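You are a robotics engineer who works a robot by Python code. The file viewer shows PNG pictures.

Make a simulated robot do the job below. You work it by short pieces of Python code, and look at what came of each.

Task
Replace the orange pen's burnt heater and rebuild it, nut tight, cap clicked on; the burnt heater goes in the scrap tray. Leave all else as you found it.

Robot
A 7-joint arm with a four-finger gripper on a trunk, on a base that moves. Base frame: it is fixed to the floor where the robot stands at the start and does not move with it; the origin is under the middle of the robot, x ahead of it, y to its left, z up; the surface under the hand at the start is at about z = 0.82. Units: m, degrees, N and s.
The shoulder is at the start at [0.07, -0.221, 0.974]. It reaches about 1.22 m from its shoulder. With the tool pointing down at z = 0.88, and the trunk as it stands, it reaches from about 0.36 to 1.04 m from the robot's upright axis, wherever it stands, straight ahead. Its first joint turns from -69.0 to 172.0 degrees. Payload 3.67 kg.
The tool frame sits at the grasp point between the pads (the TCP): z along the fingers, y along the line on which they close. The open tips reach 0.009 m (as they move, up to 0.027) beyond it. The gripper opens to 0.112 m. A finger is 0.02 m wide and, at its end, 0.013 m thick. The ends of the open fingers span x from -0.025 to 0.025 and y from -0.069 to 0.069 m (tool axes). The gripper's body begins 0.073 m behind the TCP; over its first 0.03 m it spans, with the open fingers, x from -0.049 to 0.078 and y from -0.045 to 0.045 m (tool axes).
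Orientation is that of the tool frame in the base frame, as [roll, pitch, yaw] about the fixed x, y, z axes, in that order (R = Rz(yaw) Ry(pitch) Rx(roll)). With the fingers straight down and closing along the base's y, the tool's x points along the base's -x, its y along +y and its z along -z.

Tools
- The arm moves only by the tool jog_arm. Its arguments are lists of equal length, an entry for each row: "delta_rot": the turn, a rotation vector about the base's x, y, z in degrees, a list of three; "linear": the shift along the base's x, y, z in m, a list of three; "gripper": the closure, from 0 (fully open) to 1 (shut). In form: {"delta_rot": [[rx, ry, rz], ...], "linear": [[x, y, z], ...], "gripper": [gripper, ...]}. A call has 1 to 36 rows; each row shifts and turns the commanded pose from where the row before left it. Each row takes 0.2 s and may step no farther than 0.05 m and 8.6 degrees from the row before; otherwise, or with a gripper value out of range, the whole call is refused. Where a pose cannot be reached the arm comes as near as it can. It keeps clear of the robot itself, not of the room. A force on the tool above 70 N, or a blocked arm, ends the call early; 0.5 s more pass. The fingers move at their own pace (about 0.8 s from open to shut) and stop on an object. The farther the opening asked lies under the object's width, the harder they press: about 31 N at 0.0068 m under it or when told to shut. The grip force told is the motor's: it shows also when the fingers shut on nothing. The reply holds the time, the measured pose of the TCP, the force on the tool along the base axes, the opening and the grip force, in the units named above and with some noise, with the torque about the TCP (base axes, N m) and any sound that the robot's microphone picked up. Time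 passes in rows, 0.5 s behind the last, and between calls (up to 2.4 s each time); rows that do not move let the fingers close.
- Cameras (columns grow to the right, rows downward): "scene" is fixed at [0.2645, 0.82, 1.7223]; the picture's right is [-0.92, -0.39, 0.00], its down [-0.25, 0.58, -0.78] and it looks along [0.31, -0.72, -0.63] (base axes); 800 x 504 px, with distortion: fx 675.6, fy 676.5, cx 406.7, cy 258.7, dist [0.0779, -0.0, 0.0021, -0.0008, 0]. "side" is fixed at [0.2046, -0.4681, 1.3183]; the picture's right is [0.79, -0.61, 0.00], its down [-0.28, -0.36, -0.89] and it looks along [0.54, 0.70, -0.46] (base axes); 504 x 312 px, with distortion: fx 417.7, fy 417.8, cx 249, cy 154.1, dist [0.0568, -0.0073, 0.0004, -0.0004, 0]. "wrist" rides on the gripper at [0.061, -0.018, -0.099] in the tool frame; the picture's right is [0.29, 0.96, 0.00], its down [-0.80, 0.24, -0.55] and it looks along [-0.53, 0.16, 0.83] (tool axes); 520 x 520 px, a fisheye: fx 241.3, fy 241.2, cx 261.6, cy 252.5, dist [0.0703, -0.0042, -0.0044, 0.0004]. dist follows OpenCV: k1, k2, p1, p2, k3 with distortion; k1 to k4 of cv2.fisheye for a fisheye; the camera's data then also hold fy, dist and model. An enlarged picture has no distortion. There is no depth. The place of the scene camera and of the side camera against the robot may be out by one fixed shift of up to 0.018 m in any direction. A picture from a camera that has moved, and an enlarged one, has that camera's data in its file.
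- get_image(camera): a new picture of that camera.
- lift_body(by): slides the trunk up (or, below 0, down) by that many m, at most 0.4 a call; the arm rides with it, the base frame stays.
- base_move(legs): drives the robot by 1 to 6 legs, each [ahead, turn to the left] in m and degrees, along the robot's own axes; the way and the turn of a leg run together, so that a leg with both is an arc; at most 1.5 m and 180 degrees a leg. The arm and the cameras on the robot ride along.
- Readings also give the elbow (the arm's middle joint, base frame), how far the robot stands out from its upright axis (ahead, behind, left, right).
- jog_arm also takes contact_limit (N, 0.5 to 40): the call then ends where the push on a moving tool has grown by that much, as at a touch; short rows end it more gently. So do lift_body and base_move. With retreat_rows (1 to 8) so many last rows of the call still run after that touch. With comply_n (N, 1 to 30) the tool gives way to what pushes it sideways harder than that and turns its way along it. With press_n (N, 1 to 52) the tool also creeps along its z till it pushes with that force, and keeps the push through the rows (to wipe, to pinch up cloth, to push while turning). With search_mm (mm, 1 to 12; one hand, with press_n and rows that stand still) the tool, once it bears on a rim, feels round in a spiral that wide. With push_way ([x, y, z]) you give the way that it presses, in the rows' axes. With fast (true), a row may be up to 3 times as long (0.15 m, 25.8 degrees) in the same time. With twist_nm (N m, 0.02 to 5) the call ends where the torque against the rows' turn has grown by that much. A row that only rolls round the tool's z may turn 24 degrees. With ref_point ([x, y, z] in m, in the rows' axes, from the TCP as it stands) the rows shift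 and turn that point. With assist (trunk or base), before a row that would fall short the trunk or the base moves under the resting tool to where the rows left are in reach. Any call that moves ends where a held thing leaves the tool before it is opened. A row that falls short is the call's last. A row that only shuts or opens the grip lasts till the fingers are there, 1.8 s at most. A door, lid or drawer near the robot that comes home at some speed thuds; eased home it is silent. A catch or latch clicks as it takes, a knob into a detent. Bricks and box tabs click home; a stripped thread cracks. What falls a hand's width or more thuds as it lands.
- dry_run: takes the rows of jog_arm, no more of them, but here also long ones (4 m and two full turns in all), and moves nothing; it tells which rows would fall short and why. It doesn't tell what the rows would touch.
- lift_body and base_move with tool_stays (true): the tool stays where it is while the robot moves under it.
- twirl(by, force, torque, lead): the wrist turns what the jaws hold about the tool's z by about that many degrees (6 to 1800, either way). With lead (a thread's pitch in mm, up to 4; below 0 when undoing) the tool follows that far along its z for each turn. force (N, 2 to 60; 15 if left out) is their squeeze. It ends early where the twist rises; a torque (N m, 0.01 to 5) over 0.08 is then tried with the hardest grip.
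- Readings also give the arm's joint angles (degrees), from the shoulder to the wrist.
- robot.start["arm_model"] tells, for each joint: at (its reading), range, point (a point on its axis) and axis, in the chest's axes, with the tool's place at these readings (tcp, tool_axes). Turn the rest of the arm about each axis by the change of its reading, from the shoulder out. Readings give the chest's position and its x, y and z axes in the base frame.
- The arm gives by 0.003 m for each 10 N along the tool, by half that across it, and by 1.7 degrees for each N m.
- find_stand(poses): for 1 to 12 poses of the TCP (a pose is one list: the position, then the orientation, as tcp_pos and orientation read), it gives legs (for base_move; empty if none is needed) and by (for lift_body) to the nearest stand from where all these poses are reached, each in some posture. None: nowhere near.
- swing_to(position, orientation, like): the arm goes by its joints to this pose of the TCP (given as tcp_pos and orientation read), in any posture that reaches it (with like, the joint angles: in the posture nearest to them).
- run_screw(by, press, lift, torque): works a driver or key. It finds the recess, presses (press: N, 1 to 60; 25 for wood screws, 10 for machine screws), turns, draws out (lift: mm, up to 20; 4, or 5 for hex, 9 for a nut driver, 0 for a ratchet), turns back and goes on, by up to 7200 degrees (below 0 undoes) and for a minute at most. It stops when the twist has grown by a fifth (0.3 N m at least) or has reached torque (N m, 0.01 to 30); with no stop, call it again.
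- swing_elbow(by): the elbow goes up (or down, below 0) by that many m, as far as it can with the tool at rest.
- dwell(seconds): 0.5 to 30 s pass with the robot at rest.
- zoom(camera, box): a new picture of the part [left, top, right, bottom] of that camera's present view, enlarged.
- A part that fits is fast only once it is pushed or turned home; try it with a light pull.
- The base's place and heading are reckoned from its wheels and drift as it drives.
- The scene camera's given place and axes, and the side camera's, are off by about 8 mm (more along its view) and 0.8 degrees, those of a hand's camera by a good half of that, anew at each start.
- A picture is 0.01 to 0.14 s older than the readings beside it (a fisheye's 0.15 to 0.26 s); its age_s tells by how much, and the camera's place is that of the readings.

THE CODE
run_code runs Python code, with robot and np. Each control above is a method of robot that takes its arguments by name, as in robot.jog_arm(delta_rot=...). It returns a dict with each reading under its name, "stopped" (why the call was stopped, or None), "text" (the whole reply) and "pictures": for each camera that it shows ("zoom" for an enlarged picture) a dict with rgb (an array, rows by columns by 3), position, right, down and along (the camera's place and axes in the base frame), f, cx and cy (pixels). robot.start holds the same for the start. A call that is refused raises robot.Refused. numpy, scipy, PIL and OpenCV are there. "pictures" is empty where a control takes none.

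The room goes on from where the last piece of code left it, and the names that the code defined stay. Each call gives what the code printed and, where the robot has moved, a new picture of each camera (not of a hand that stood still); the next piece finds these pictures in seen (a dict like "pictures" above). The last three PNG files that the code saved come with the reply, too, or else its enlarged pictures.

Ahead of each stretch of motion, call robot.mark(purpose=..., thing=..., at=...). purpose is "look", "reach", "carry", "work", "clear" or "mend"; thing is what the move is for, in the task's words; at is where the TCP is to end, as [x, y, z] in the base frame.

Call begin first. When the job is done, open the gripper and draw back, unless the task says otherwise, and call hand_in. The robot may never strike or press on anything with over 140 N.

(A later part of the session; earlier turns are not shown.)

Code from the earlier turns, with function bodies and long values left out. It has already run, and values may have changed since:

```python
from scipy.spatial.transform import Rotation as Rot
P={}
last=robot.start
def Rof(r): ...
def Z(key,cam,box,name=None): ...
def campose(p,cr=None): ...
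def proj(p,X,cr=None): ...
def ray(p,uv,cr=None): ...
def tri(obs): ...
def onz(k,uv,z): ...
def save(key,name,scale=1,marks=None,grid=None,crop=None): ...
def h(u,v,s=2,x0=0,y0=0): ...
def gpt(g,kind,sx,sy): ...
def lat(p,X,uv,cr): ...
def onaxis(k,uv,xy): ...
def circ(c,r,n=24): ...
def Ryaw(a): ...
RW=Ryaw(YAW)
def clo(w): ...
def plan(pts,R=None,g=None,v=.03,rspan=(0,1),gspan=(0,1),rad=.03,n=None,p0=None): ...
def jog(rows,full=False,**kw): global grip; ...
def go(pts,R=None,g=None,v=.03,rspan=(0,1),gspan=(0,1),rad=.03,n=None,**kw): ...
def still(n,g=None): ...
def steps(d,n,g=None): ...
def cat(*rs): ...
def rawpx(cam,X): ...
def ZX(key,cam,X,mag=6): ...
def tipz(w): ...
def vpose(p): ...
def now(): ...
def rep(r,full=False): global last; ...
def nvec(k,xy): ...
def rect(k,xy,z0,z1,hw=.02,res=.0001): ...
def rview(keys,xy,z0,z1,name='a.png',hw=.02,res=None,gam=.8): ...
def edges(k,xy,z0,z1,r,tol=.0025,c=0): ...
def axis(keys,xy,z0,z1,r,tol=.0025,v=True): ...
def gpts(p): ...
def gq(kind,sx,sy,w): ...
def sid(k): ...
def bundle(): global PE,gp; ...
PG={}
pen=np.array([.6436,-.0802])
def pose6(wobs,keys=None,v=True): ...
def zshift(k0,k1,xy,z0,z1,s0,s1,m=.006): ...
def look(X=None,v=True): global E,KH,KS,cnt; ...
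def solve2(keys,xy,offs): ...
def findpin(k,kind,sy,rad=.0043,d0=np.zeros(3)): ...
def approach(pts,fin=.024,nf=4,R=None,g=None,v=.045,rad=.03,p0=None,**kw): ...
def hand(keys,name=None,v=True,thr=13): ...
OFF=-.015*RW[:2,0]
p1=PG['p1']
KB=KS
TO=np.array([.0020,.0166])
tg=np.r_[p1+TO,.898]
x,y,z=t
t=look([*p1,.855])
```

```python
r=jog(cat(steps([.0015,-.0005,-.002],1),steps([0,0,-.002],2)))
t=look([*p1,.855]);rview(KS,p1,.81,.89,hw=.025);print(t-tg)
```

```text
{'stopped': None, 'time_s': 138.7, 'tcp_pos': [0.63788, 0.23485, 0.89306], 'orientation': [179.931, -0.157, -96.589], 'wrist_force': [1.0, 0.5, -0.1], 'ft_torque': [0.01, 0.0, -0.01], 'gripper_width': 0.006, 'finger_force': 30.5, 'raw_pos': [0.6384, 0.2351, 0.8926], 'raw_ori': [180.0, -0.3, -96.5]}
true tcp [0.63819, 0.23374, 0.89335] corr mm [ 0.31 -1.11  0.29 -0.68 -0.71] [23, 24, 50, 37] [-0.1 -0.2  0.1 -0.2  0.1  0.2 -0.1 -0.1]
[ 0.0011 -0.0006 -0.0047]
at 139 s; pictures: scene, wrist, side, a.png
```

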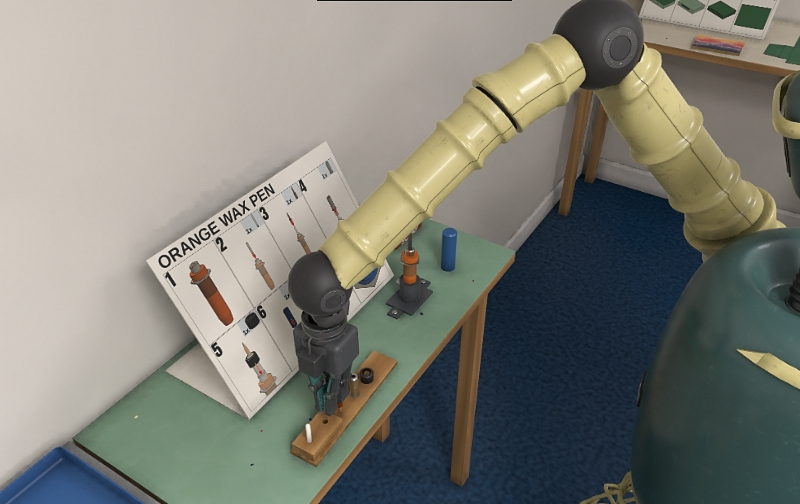

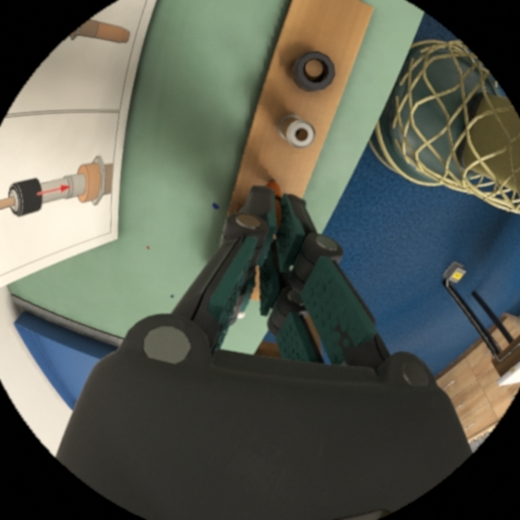

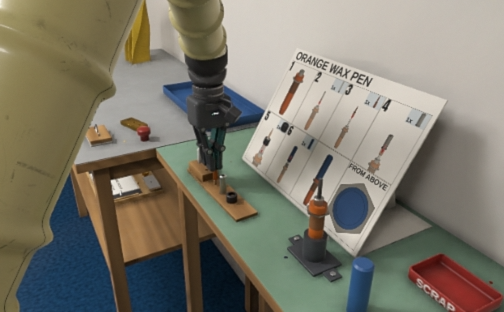

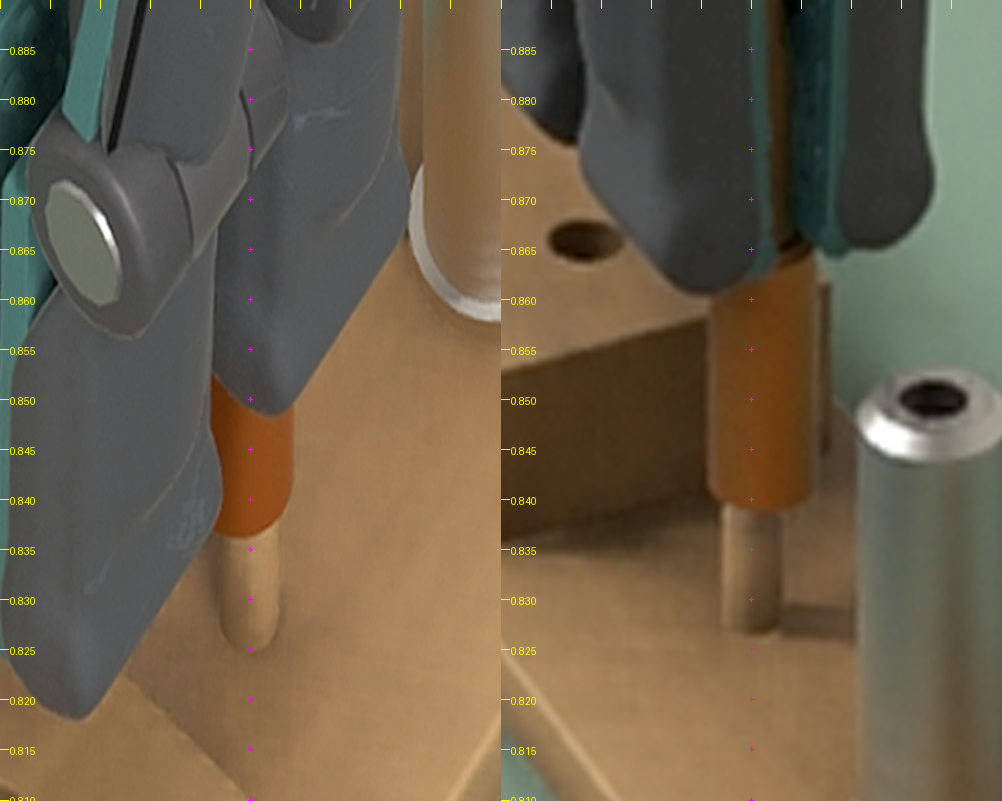

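```python
r=jog(cat(steps([-.0006,.0003,-.0015],1),steps([0,0,-.010],4),steps([0,0,-.006],4)),contact_limit=3)
t=look([*p1,.845]);rview(KS,p1,.81,.89,hw=.025);print(t-tg)
```

```text
{'stopped': "stopped in row 9: the force on the tool changed by as much as was asked; the commanded pose now lies on the row's line, as far along as the tool got", 'time_s': 141.0, 'tcp_pos': [0.63765, 0.23525, 0.8791], 'orientation': [179.949, -0.207, -96.539], 'wrist_force': [-0.6, 0.2, 0.3], 'ft_torque': [0.01, 0.01, 0.04], 'gripper_width': 0.006, 'finger_force': 29.7, 'stopped in row 9': "the force on the tool changed by as much as was asked; the commanded pose now lies on the row's line, as far along as the tool got", 'raw_pos': [0.6378, 0.2353, 0.8795], 'raw_ori': [180.0, -0.3, -96.5]}
true tcp [0.63723, 0.23433, 0.87961] corr mm [-0.42 -0.92  0.51 -0.78 -0.7 ] [23, 22, 44, 36] [-0.1 -0.3  0.2 -0.4  0.2  0.1 -0.1  0.1]
[ 0.0001 -0.     -0.0184]
at 141 s; pictures: scene, wrist, side, a.png
```

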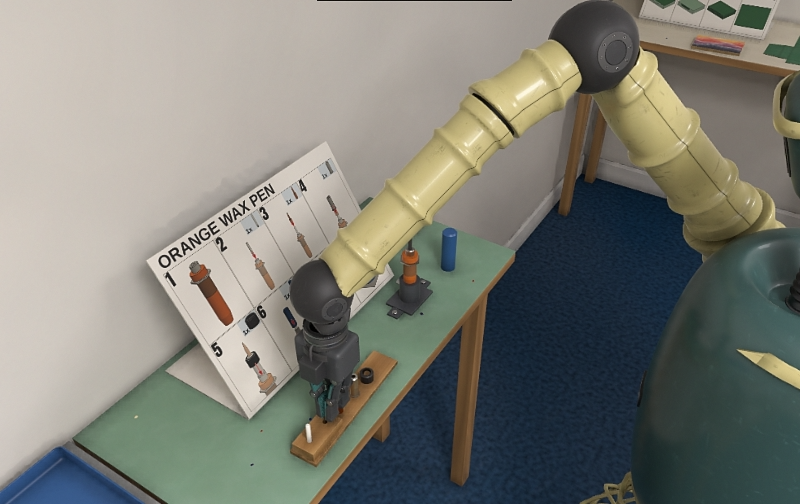

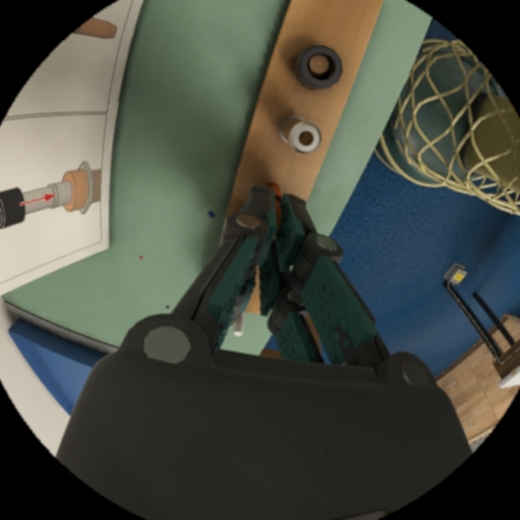

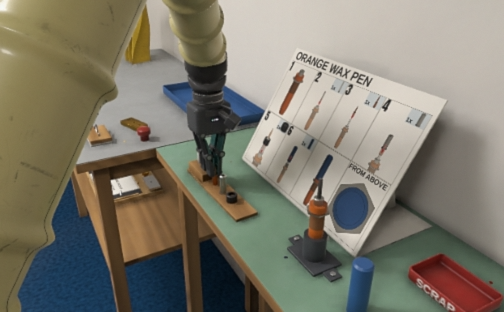

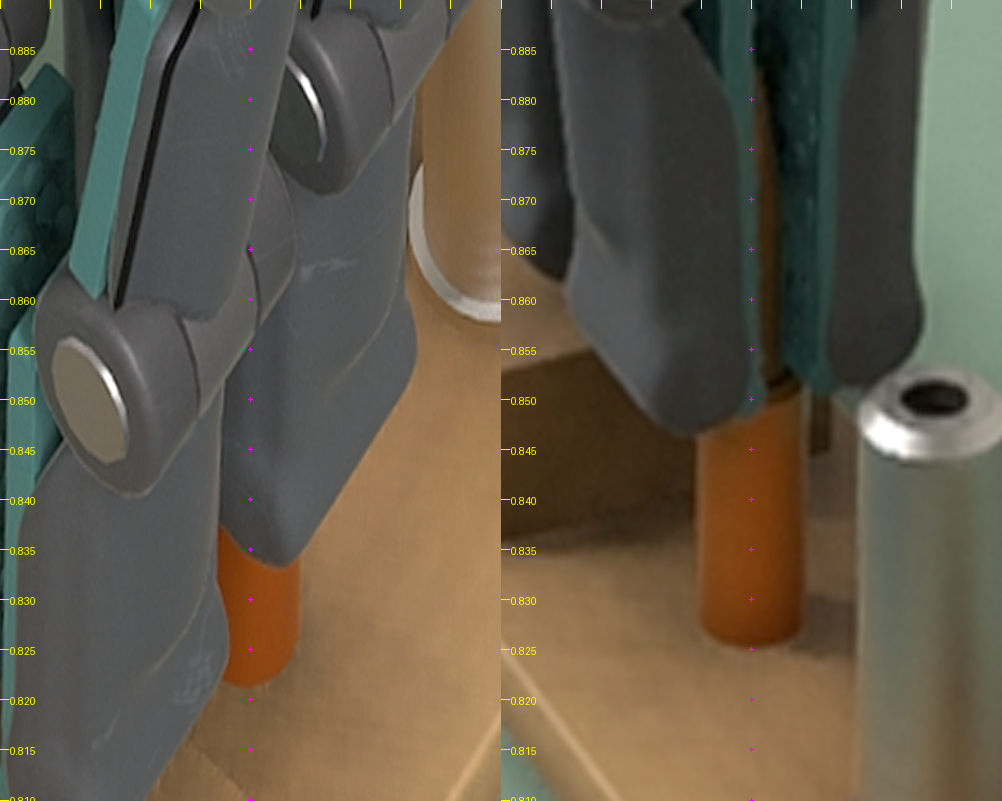

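```python
tipdown=t.copy()
robot.mark(purpose='clear',thing='tip',at=t.tolist())
jog(cat(still(1,clo(.02))))
tg=np.r_[pen+OFF+[.0002,0],.986]
robot.mark(purpose='reach',thing='burnt heater',at=tg.tolist())
x,y,z=t
r=jog(approach([[x,y,.955],[tg[0]-.002,tg[1]+.07,1.03],[*tg[:2],1.03],tg],fin=.018,nf=4,p0=t))
t=look([*pen,.96]);rview(KS,pen,.92,1.0,hw=.025);print(t-tg)
ZX('stp','scene',[*p1,.855],10);ZX('dtp','side',[*p1,.855],7);rview(['stp','dtp'],p1,.81,.89,'b.png')
```

```text
{'stopped': None, 'time_s': 141.5, 'tcp_pos': [0.63781, 0.23514, 0.87879], 'orientation': [179.925, -0.216, -96.547], 'wrist_force': [-0.8, -0.2, 0.1], 'mean force': [-0.27, 0.18, 0.31], 'ft_torque': [0.01, 0.01, 0.0], 'gripper_width': 0.02, 'finger_force': 0.1, 'raw_pos': [0.6379, 0.2352, 0.8792], 'raw_ori': [180.0, -0.3, -96.5]}
{'stopped': None, 'time_s': 144.8, 'tcp_pos': [0.64507, -0.06445, 0.98521], 'orientation': [-179.93, -0.252, -96.559], 'wrist_force': [1.0, -0.3, 0.6], 'ft_torque': [-0.01, -0.02, 0.02], 'gripper_width': 0.02, 'finger_force': 0.1, 'raw_pos': [0.6447, -0.0644, 0.9859], 'raw_ori': [180.0, -0.3, -96.5]}
true tcp [0.64492, -0.06453, 0.9862] corr mm [-0.15 -0.08  0.99  0.38  0.44] [48, 47, 38, 34] [ 0.1 -0.1 -0.1 -0.  -0.1  0.2  0.1 -0.2]
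[-0.0006  0.0008  0.0002]
at 145 s; pictures: scene, wrist, side, a.png, b.png
```

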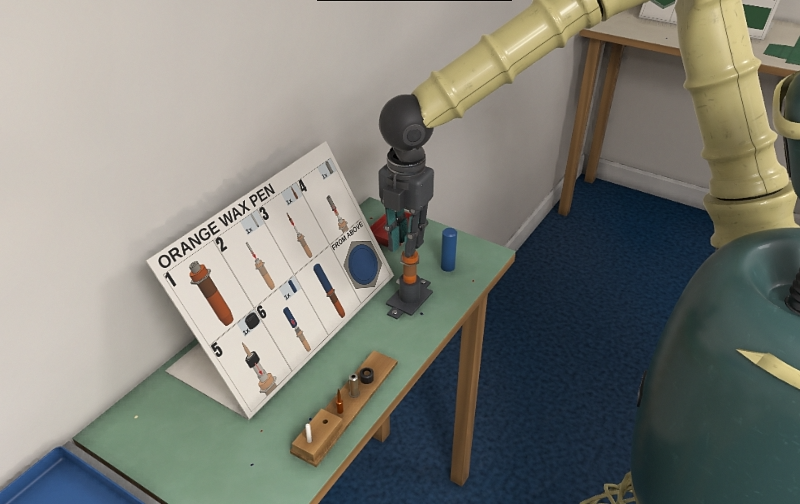

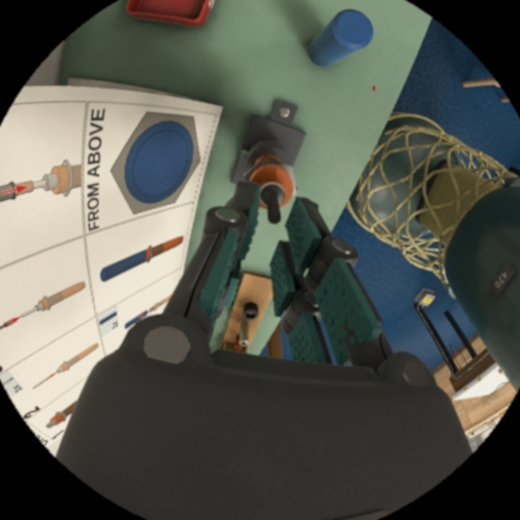

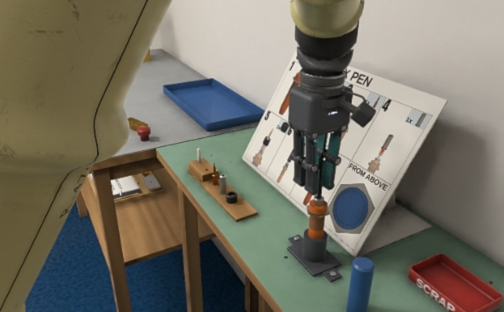

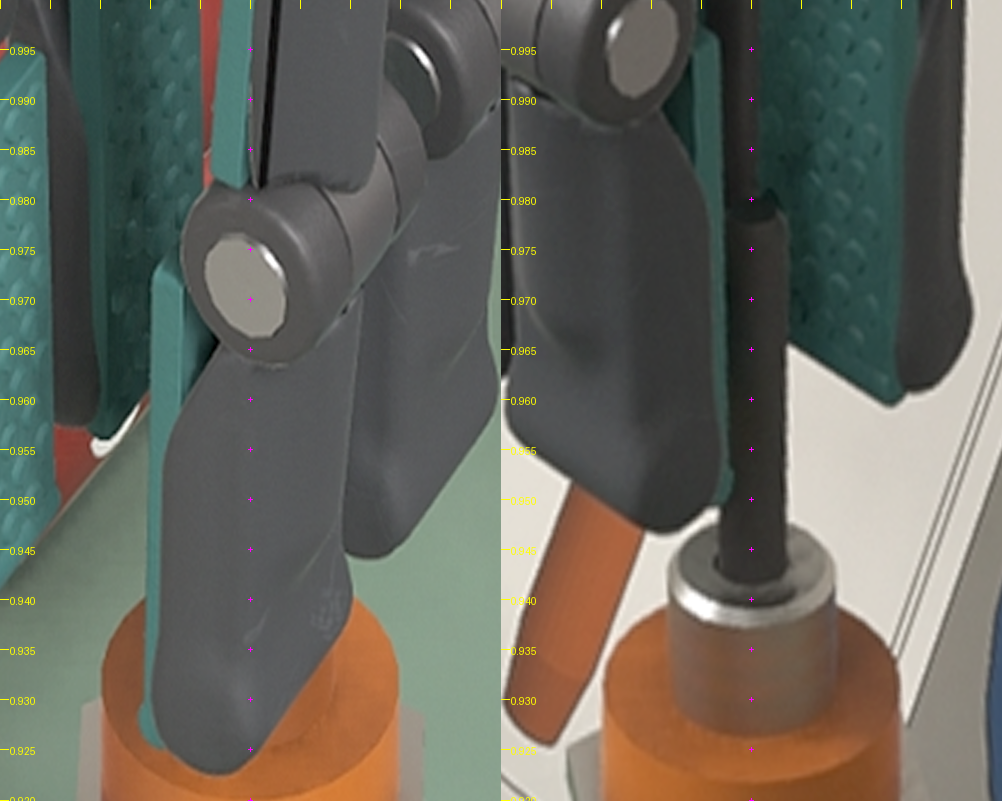

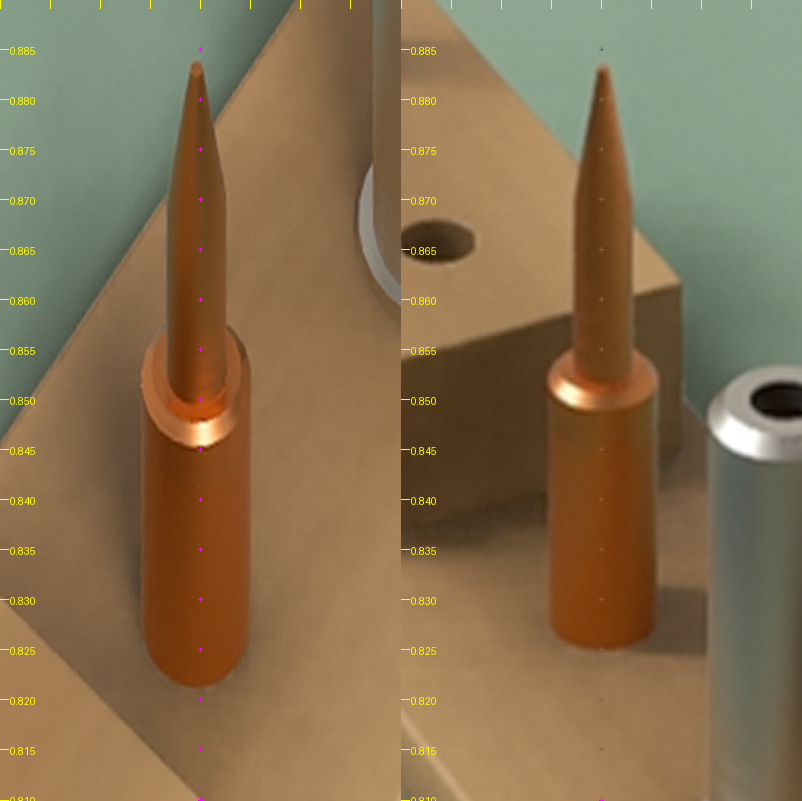

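```python
r=jog(cat(steps([.0005,-.0002,0],1,clo(.014)),still(1,clo(.01)),still(1,clo(.0045))))
t=look([*pen,.96]);hgrip=t.copy()
robot.mark(purpose='work',thing='burnt heater',at=(t+[0,0,.03]).tolist())
r=jog(cat(steps([0,0,.002],1),steps([0,0,.028],7)),contact_limit=20)
t=look([*pen,.965]);rview(KS,pen,.925,1.015,hw=.025);ZX('w13','wrist',[*pen,.945],6);save('w13','b.png',1.5)
```

```text
{'stopped': None, 'time_s': 145.9, 'tcp_pos': [0.64524, -0.06495, 0.9866], 'orientation': [179.987, -0.196, -96.466], 'wrist_force': [0.3, 0.3, -0.2], 'mean force': [0.5, -0.28, 0.3], 'ft_torque': [-0.01, -0.03, 0.02], 'gripper_width': 0.0073, 'finger_force': 8.4, 'raw_pos': [0.6454, -0.0657, 0.9866], 'raw_ori': [180.0, -0.3, -96.5]}
true tcp [0.64551, -0.06534, 0.98678] corr mm [ 0.27 -0.39  0.18 -0.55 -0.31] [47, 48, 38, 35] [-0.1 -0.1  0.1  0.   0.   0.1 -0.  -0.1]
{'stopped': None, 'time_s': 147.9, 'tcp_pos': [0.64746, -0.06472, 1.01644], 'orientation': [179.958, -0.261, -96.632], 'wrist_force': [-0.6, 0.2, -1.3], 'ft_torque': [0.01, -0.05, 0.0], 'gripper_width': 0.0073, 'finger_force': 7.9, 'raw_pos': [0.6475, -0.0644, 1.017], 'raw_ori': [179.9, -0.3, -96.5]}
true tcp [0.64734, -0.06496, 1.0169] corr mm [-0.12 -0.24  0.46 -0.46 -0.48] [49, 50, 42, 42] [-0.1  0.   0.1  0.   0.1 -0.1 -0.1  0.1]
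at 148 s; pictures: scene, wrist, side, a.png, b.png
```

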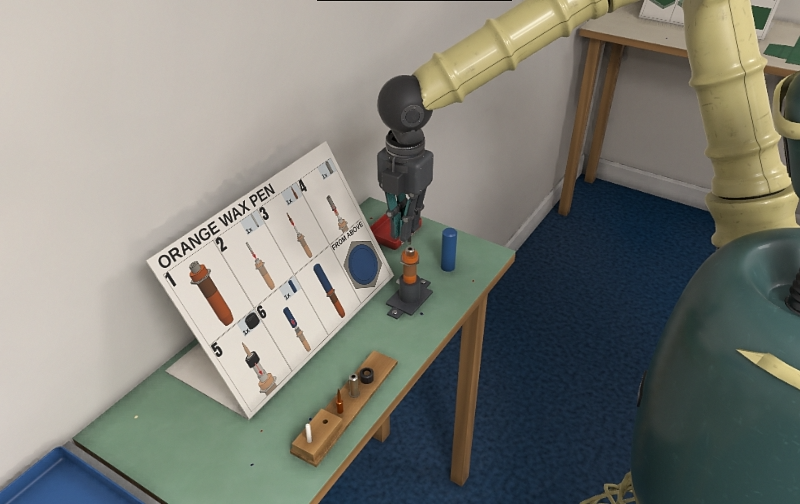

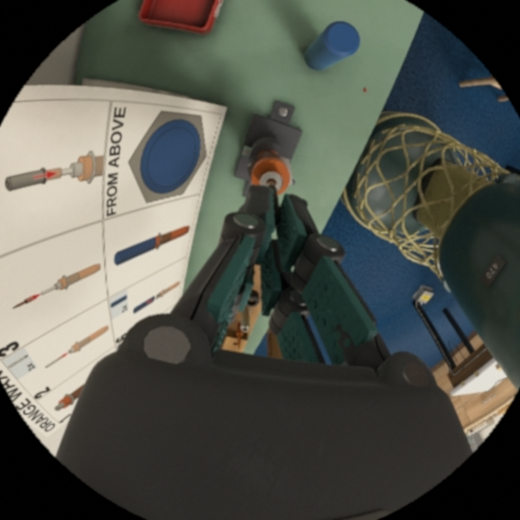

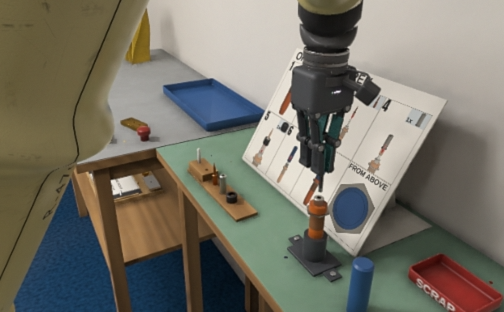

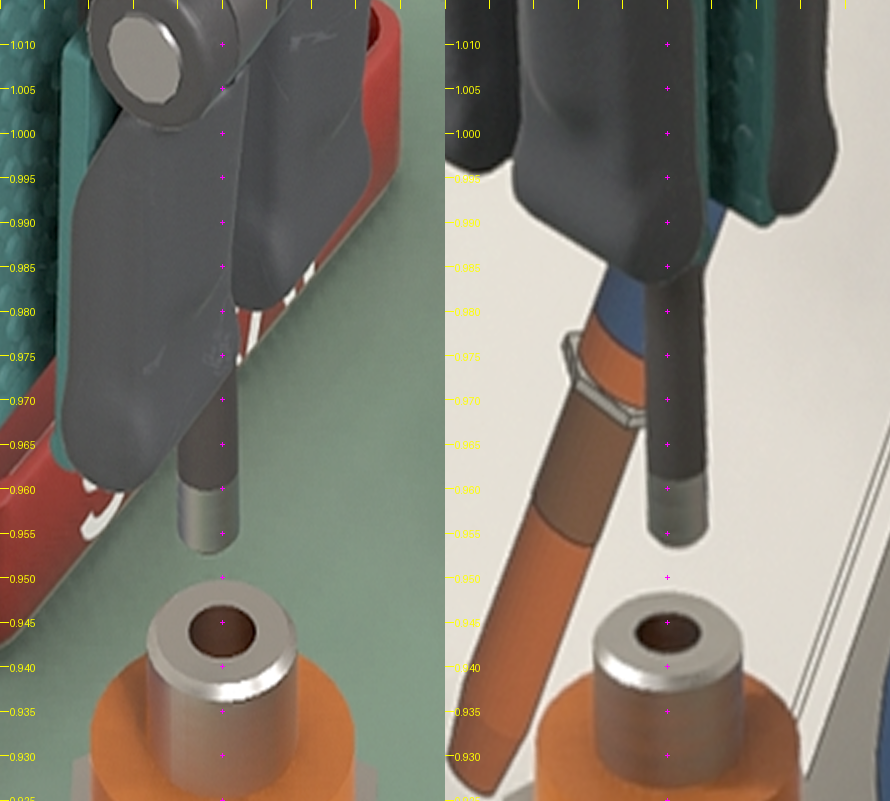

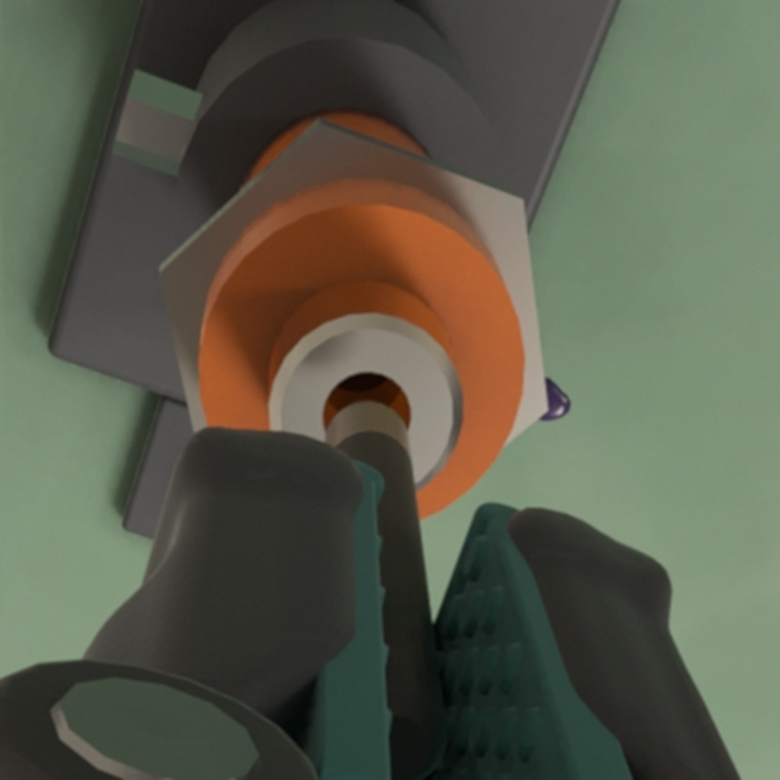

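```python
KN=KS
print(tri([('DT',(135,143)),('S1',(322,186)),('WL',(494,170))]))
C=np.array([onz('DT',uv,.84) for uv in [(250,91),(135,143),(360,320),(478,243)]]);print(C,C.mean(0))
tc=C.mean(0)[:2]
RT=Rot.from_rotvec(-RW[:,1]*30,degrees=True).as_matrix()@RW
hbot=np.r_[tc+.026*np.array([.14,.99]),.8225+.008]
tt=hbot-RT@np.array([.015,0,.0627]);print(tt,RT[:,2])
x,y,z=t
rows=plan([[x+.02,y-.08,1.025],[tt[0],tt[1],.98],tt],RT,v=.04,rad=.05,rspan=(.15,.85),p0=t)
print(len(rows['linear']),robot.dry_run(**rows)['text'])
ZX('dtr','side',[*tc,.83],4);save('dtr','a.png',1.5,proj(P['dtr'],np.r_[C,[[*hbot[:2],.8225]]]))
```

```text
(array([ 0.7306, -0.2057,  0.8415]), [np.float64(1.16), np.float64(0.91), np.float64(1.81)])
[[ 0.8039 -0.2166  0.84  ]
 [ 0.7338 -0.205   0.84  ]
 [ 0.7168 -0.312   0.84  ]
 [ 0.7915 -0.3208  0.84  ]] [ 0.7615 -0.2636  0.84  ]
[ 0.7631 -0.2561  0.8923] [ 0.0557  0.4969 -0.866 ]
9 every row is in reach
at 148 s; pictures: scene, wrist, side, a.png
```

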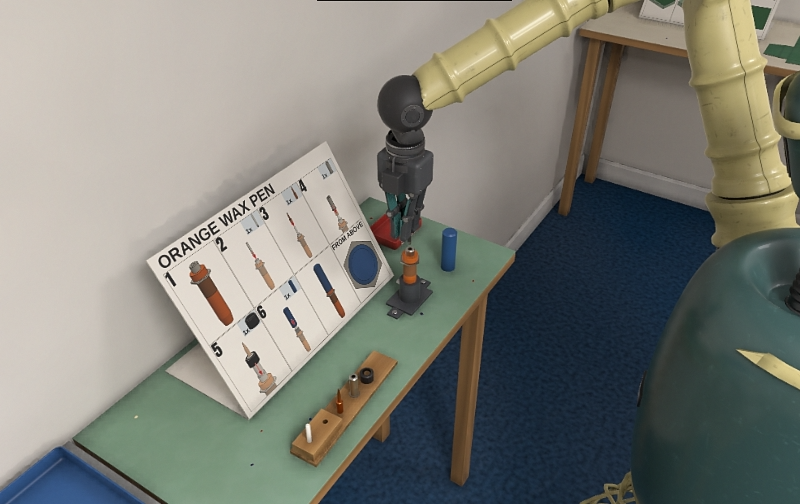

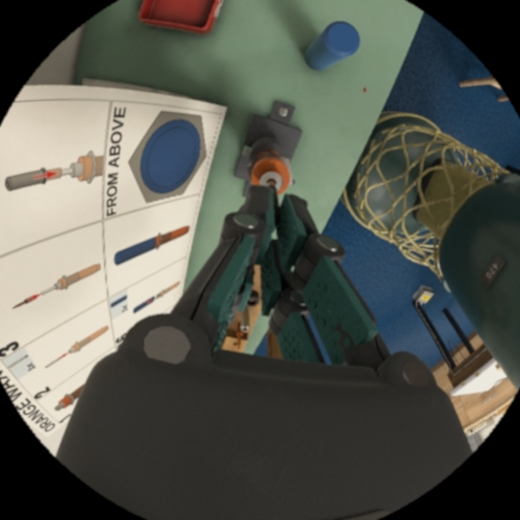

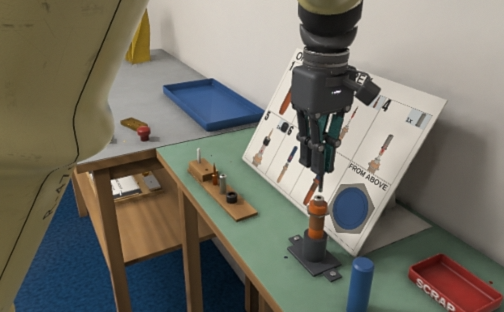

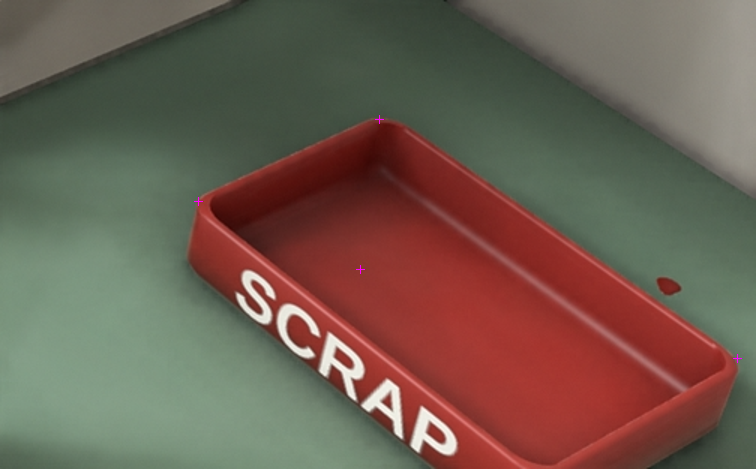

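```python
e1,e2=onz('dtr',h(445,0,1.5),.82),onz('dtr',h(756,195,1.5),.82);print(e1,e2)
assert min(e1[0],e2[0])>.835
tt=tt-[.003,0,0]
robot.mark(purpose='carry',thing='burnt heater',at=(tt-[0,0,.007]).tolist())
r=jog(plan([[x+.02,y-.08,1.025],[tt[0],tt[1],.98],tt],RT,v=.033,rad=.05,rspan=(.15,.85),p0=t))
r=jog(steps([0,0,-.009],5),contact_limit=1.5)
ZX('str','scene',[*tc,.85],7);save('str','a.png')
ZX('wtr','wrist',[*hbot[:2],.8225],2.5);save('wtr','b.png',1.5)
```

```text
[ 0.8985 -0.1877  0.82  ] [ 0.8844 -0.2889  0.82  ]
{'stopped': None, 'time_s': 150.6, 'tcp_pos': [0.76005, -0.25573, 0.89088], 'orientation': [-179.947, 29.765, -96.151], 'wrist_force': [-0.5, -0.6, -0.1], 'ft_torque': [-0.02, 0.02, 0.02], 'gripper_width': 0.0073, 'finger_force': 8.2, 'raw_pos': [0.7582, -0.2552, 0.8907], 'raw_ori': [-179.9, 29.7, -96.1]}
{'stopped': "stopped in row 4: the force on the tool changed by as much as was asked; the commanded pose now lies on the row's line, as far along as the tool got", 'time_s': 151.8, 'tcp_pos': [0.7607, -0.25576, 0.88791], 'orientation': [-179.931, 29.727, -96.222], 'wrist_force': [-0.1, -0.7, 0.2], 'ft_torque': [-0.03, -0.01, 0.03], 'gripper_width': 0.0073, 'finger_force': 7.7, 'stopped in row 4': "the force on the tool changed by as much as was asked; the commanded pose now lies on the row's line, as far along as the tool got", 'raw_pos': [0.7582, -0.256, 0.8865], 'raw_ori': [-179.9, 29.8, -96.1]}
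at 152 s; pictures: scene, wrist, side, a.png, b.png
```

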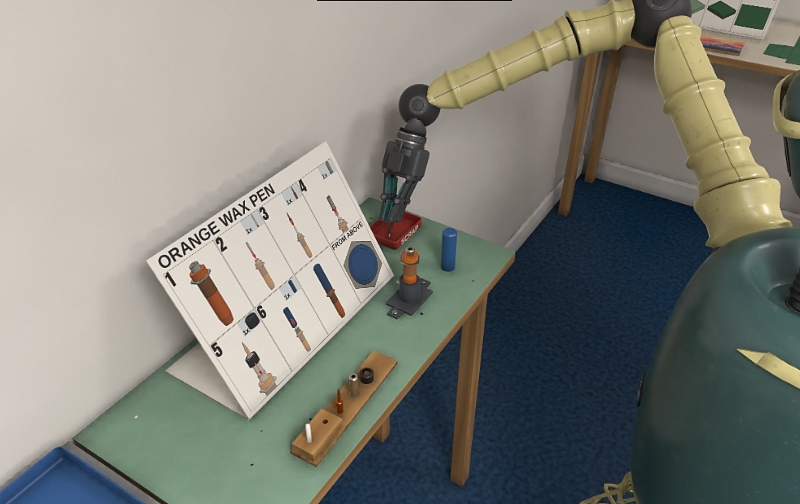

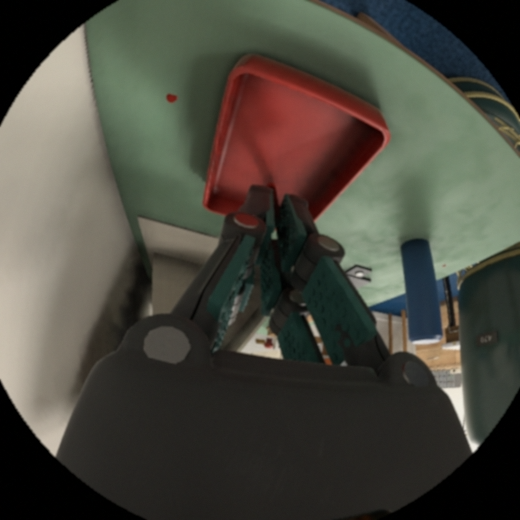

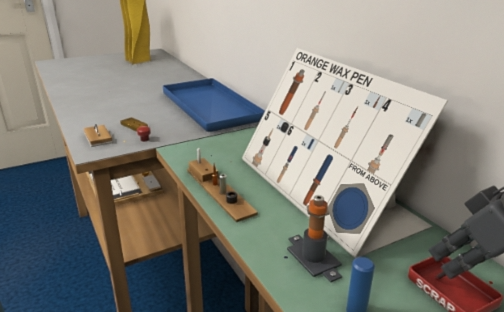

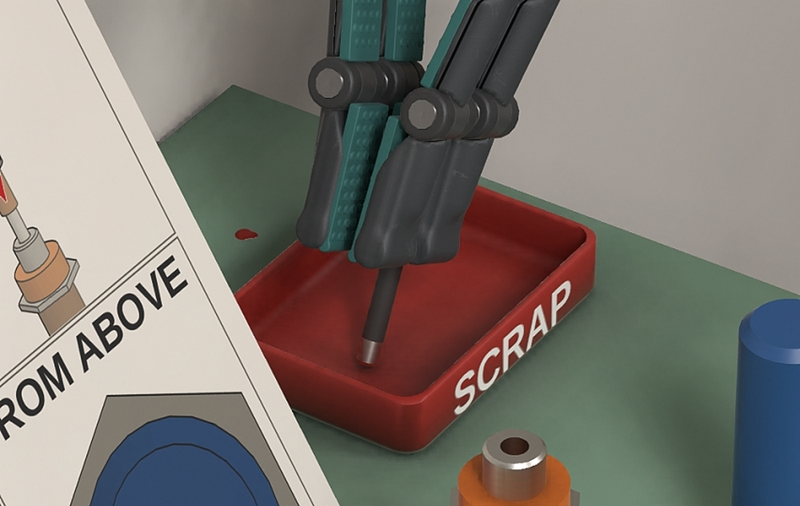

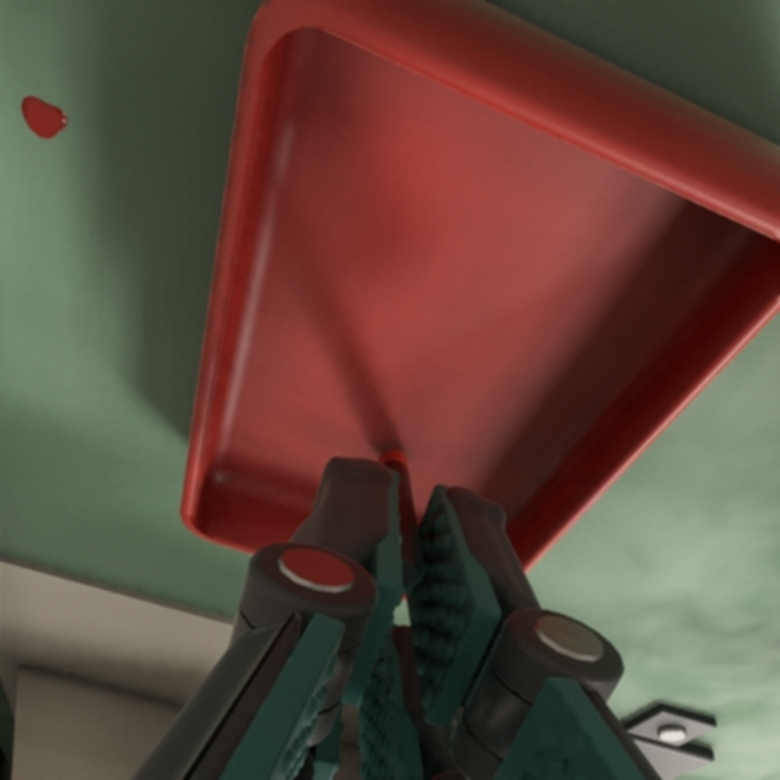

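```python
t=(np.array(last['tcp_pos'])+np.array(last['raw_pos']))/2
robot.mark(purpose='clear',thing='burnt heater',at=t.tolist())
jog(still(1,clo(.02)))
ph_=PG['ht'];tg=np.r_[ph_+OFF,.891]
robot.mark(purpose='reach',thing='new heater',at=tg.tolist())
r=jog(approach([[t[0]-.01,t[1]-.005,.97],[.65,-.17,1.03],[tg[0],tg[1]-.06,.99],[*tg[:2],.96],tg],fin=.018,nf=4,R=RW,rspan=(.05,.45),rad=.05,p0=t),full=True)
t=look([*ph_,.865]);rview(KS,ph_,.825,.905,hw=.025);print(t-tg)
ZX('dtr2','side',[*tc,.83],4);save('dtr2','b.png',1.5)
```

```text
{'stopped': None, 'time_s': 152.4, 'tcp_pos': [0.7589, -0.25594, 0.88639], 'orientation': [-179.425, 30.02, -95.829], 'wrist_force': [-0.5, -0.4, -0.4], 'mean force': [0.23, -0.3, -0.12], 'ft_torque': [0.0, -0.02, 0.01], 'gripper_width': 0.0205, 'finger_force': 0.1, 'raw_pos': [0.7583, -0.2565, 0.886], 'raw_ori': [-179.5, 30.0, -95.9]}
{'stopped': None, 'time_s': 157.7, 'tcp_pos': [0.64469, 0.31136, 0.89229], 'orientation': [-179.977, -0.1, -96.712], 'wrist_force': [0.2, 0.3, -0.2], 'ft_torque': [-0.03, -0.02, 0.01], 'gripper_width': 0.0205, 'finger_force': 0.0, 'raw_pos': [0.6447, 0.3122, 0.8924], 'raw_ori': [-180.0, -0.1, -96.6]}
time_s: 157.7
tcp_pos: [0.6447, 0.3122, 0.8924]
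orientation: [-180.0, -0.1, -96.6]
wrist_force: [0.2, 0.3, -0.2]
ft_torque: [-0.03, -0.02, 0.01]
gripper_width: 0.0205
finger_force: 0.0
joint angles: [137.6, -15.1, 49.5, 83.3, -26.5, -60.2, -22.2]
elbow: [0.4221, -0.0588, 1.3243]
joints allow a turn about the tool's z of: [0.0, -170.0]
trunk travel left (down, up): [-0.423, 0.417]
robot x, y, heading: [-0.0008, -0.0013, -0.1]
stands out: [0.708, 0.28, 0.378, 0.304]
chest position: [0.0002, 0.0004, 0.9756]
chest axes: [[1.0, 0.0, 0.0002], [0.0, 1.0, -0.0001], [-0.0002, 0.0001, 1.0]]
true tcp [0.64462, 0.30978, 0.89272] corr mm [-0.07 -1.58  0.43  0.16  0.48] [22, 23, 52, 36] [ 0.  -0.2 -0.  -0.1 -0.1  0.3  0.1 -0.2]
[-0.0014 -0.0021  0.0017]
at 158 s; pictures: scene, wrist, side, a.png, b.png
```

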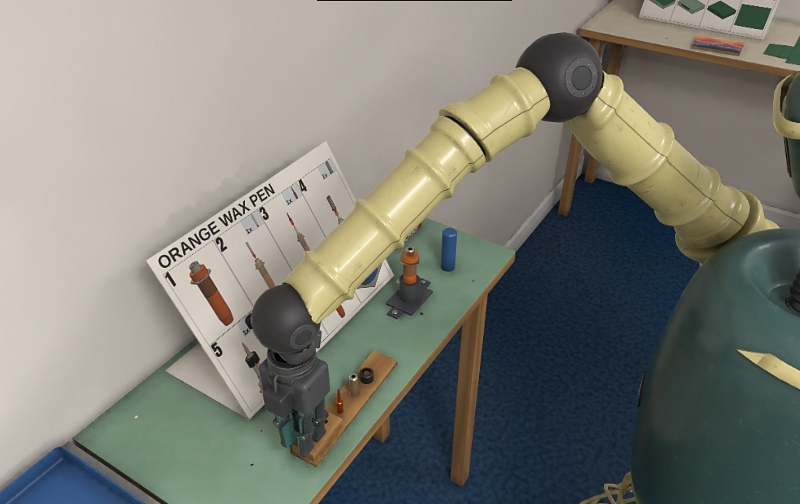

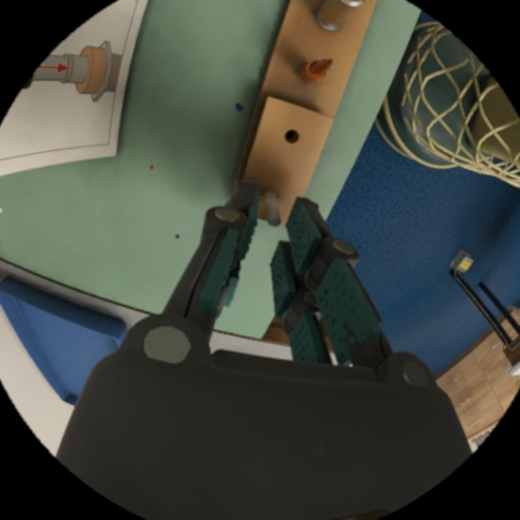

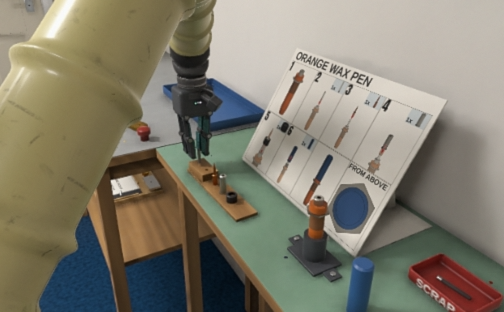

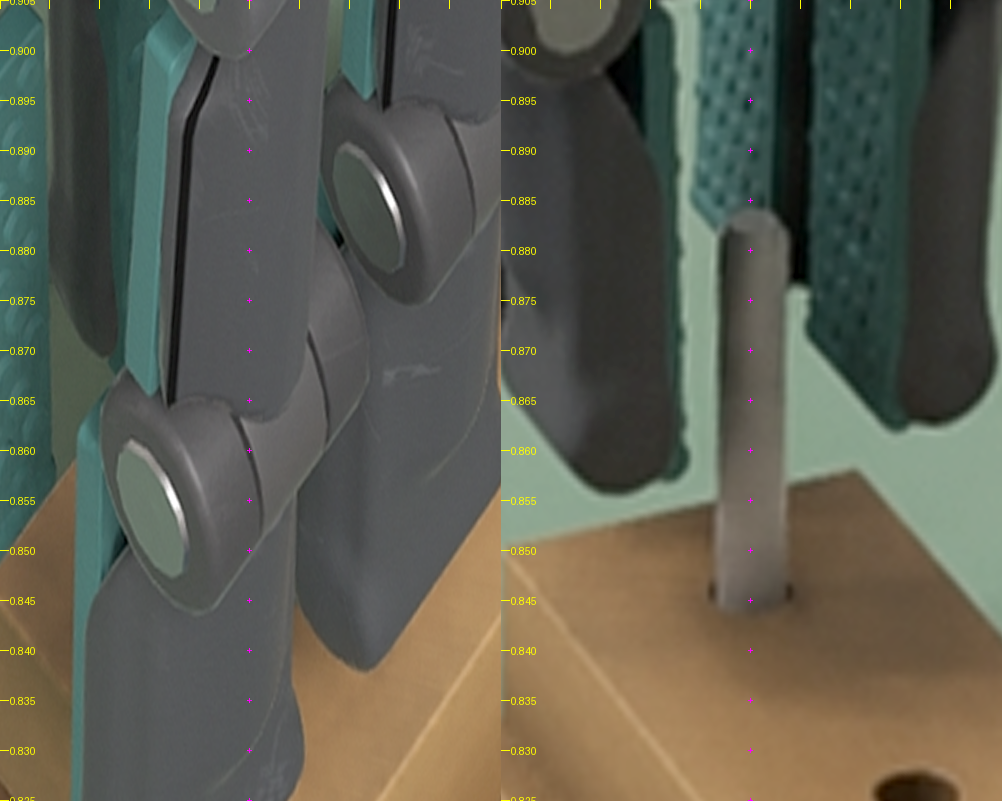

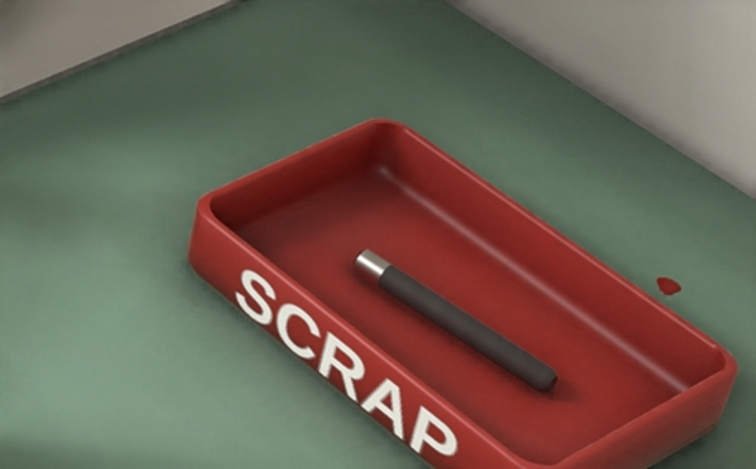

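```python
r=jog(cat(steps([.0011,.0016,-.0015],1,clo(.015)),still(1,clo(.011)),still(1,clo(.004))))
t=look([*ph_,.865]);print(t-tg);hgrip2=t.copy()
robot.mark(purpose='carry',thing='new heater',at=[*(pen+OFF),.987])
r=jog(cat(steps([0,0,.002],1),steps([0,0,.025],5)),contact_limit=8)
t=look([*ph_,.875]);rview(KS,ph_,.83,.91,hw=.025)
```

```text
{'stopped': None, 'time_s': 158.5, 'tcp_pos': [0.64611, 0.31296, 0.89221], 'orientation': [179.874, -0.123, -96.789], 'wrist_force': [0.6, 0.2, -0.1], 'mean force': [-0.1, 0.31, 0.13], 'ft_torque': [0.0, 0.01, -0.02], 'gripper_width': 0.0074, 'finger_force': 26.8, 'raw_pos': [0.6466, 0.3135, 0.8894], 'raw_ori': [179.9, -0.2, -96.6]}
true tcp [0.64663, 0.31167, 0.89132] corr mm [ 0.52 -1.29 -0.89 -0.65 -0.62] [21, 22, 51, 39] [-0.1 -0.1  0.1 -0.2  0.1  0.2 -0.1 -0.1]
[ 0.0006 -0.0002  0.0003]
{'stopped': None, 'time_s': 160.1, 'tcp_pos': [0.64604, 0.3118, 0.91742], 'orientation': [179.975, -0.082, -96.744], 'wrist_force': [0.1, 0.5, 1.0], 'ft_torque': [0.01, 0.01, -0.02], 'gripper_width': 0.0074, 'finger_force': 26.0, 'raw_pos': [0.6467, 0.3109, 0.9166], 'raw_ori': [-180.0, -0.1, -96.6]}
true tcp [0.64635, 0.31015, 0.91808] corr mm [ 0.31 -1.65  0.66 -1.08 -1.01] [20, 22, 52, 41] [-0.2 -0.2  0.2 -0.2  0.2  0.3 -0.1 -0.2]
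at 160 s; pictures: scene, wrist, side, a.png
```

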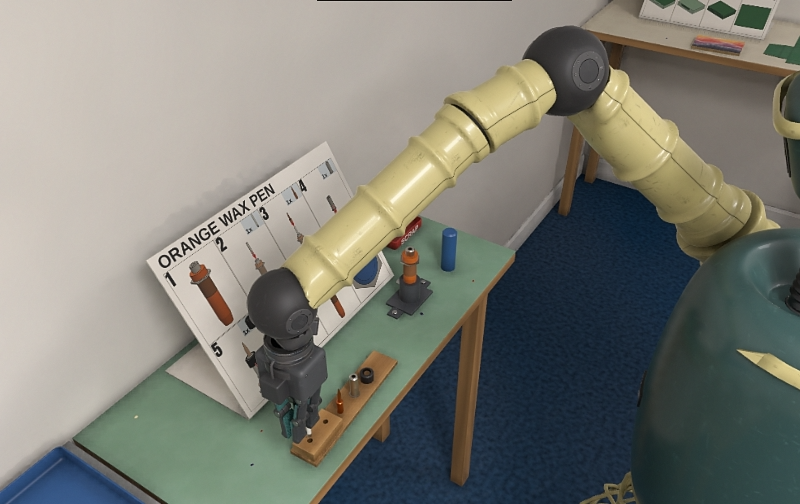

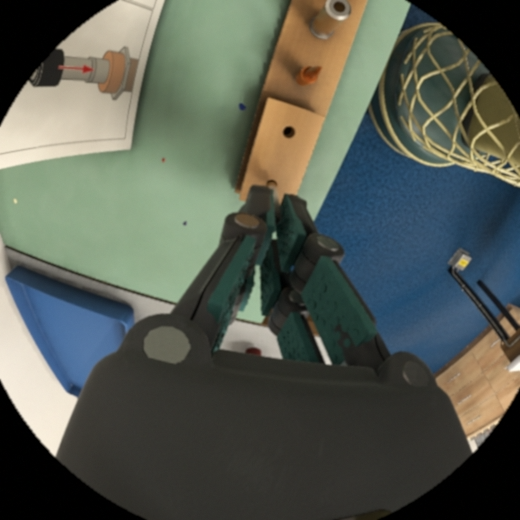

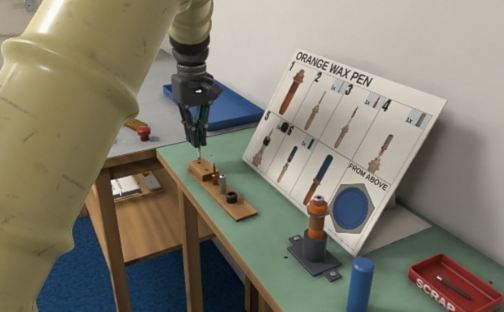

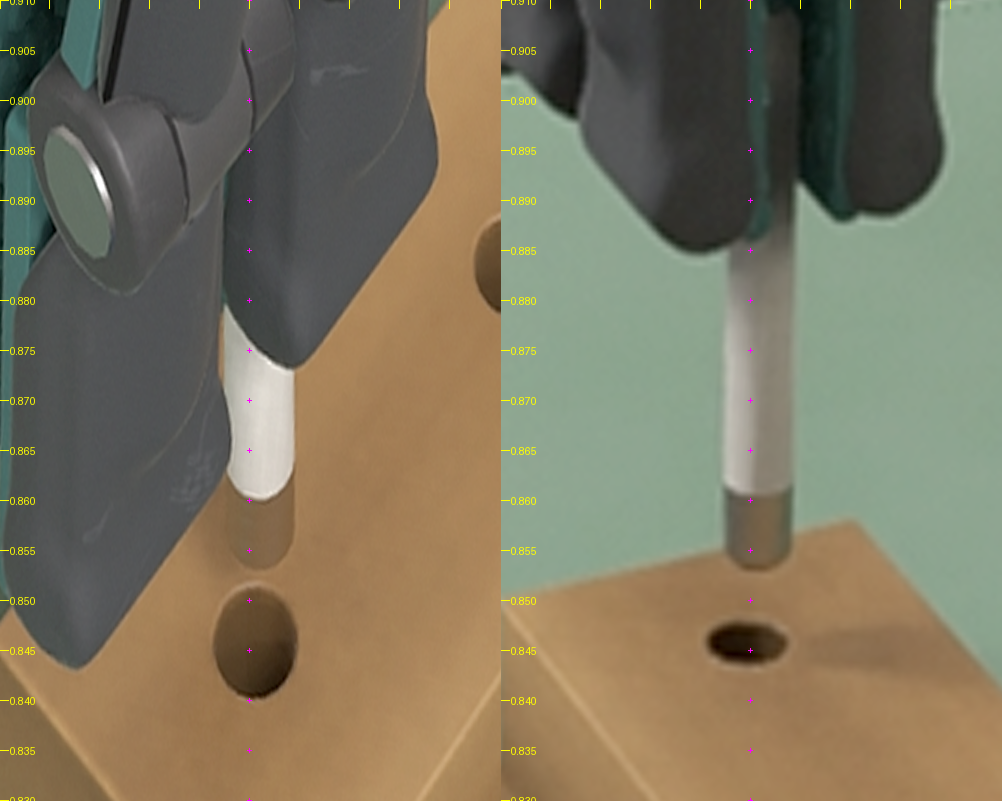

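```python
pen=np.array([.64368,-.08019])
HO=np.array([.0020,.0149]);tg=np.r_[pen+HO,1.0135]
x,y,z=t+[0,.0007,0]
r=jog(approach([[x,y,.99],[tg[0],tg[1]+.06,1.055],[*tg[:2],1.055],tg],fin=.015,nf=5,R=RW,rad=.04,p0=[x,y,z]))
t=look([*pen,.965]);rview(KS,pen,.925,1.005,hw=.022);print(t-tg)
for z in(.952,.958,.963): axis(KS,pen,z,z+.003,.0035,.002)
print([np.round(1e3*np.array(edges(KS[1],pen,z,z+.004,.0035,.002)[:2]),2) for z in(.97,.975)])
```

```text
{'stopped': None, 'time_s': 163.9, 'tcp_pos': [0.64558, -0.06179, 1.01207], 'orientation': [179.566, 0.12, -96.192], 'wrist_force': [-0.5, 0.2, 0.9], 'ft_torque': [0.02, 0.0, 0.01], 'gripper_width': 0.0074, 'finger_force': 26.5, 'raw_pos': [0.646, -0.0635, 1.01], 'raw_ori': [179.6, 0.1, -96.3]}
true tcp [0.64557, -0.06312, 1.01128] corr mm [-0.01 -1.33 -0.79 -1.17 -1.02] [48, 48, 40, 39] [-0.2  0.   0.2  0.1  0.2  0.1 -0.2 -0.1]
[-0.0001  0.0022 -0.0022]
z 0.952-0.955 xy [0.64323, -0.07799] off mm [-0.45 -1.95] dia [6.4 7. ] str [ 5.9  8.9 21.3 17.7]
z 0.958-0.961 xy [0.64254, -0.0786] off mm [ 0.42 -1.95] dia [4.95 7.  ] str [ 5.9 19.8  7.6 16. ]
z 0.963-0.966 xy [0.64362, -0.07769] off mm [-0.93 -1.93] dia [7.55 6.95] str [ 0.2 21.8 19.9 15.3]
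[array([-1.85,  7.  ]), array([-1.8,  7.1])]
at 164 s; pictures: scene, wrist, side, a.png
```

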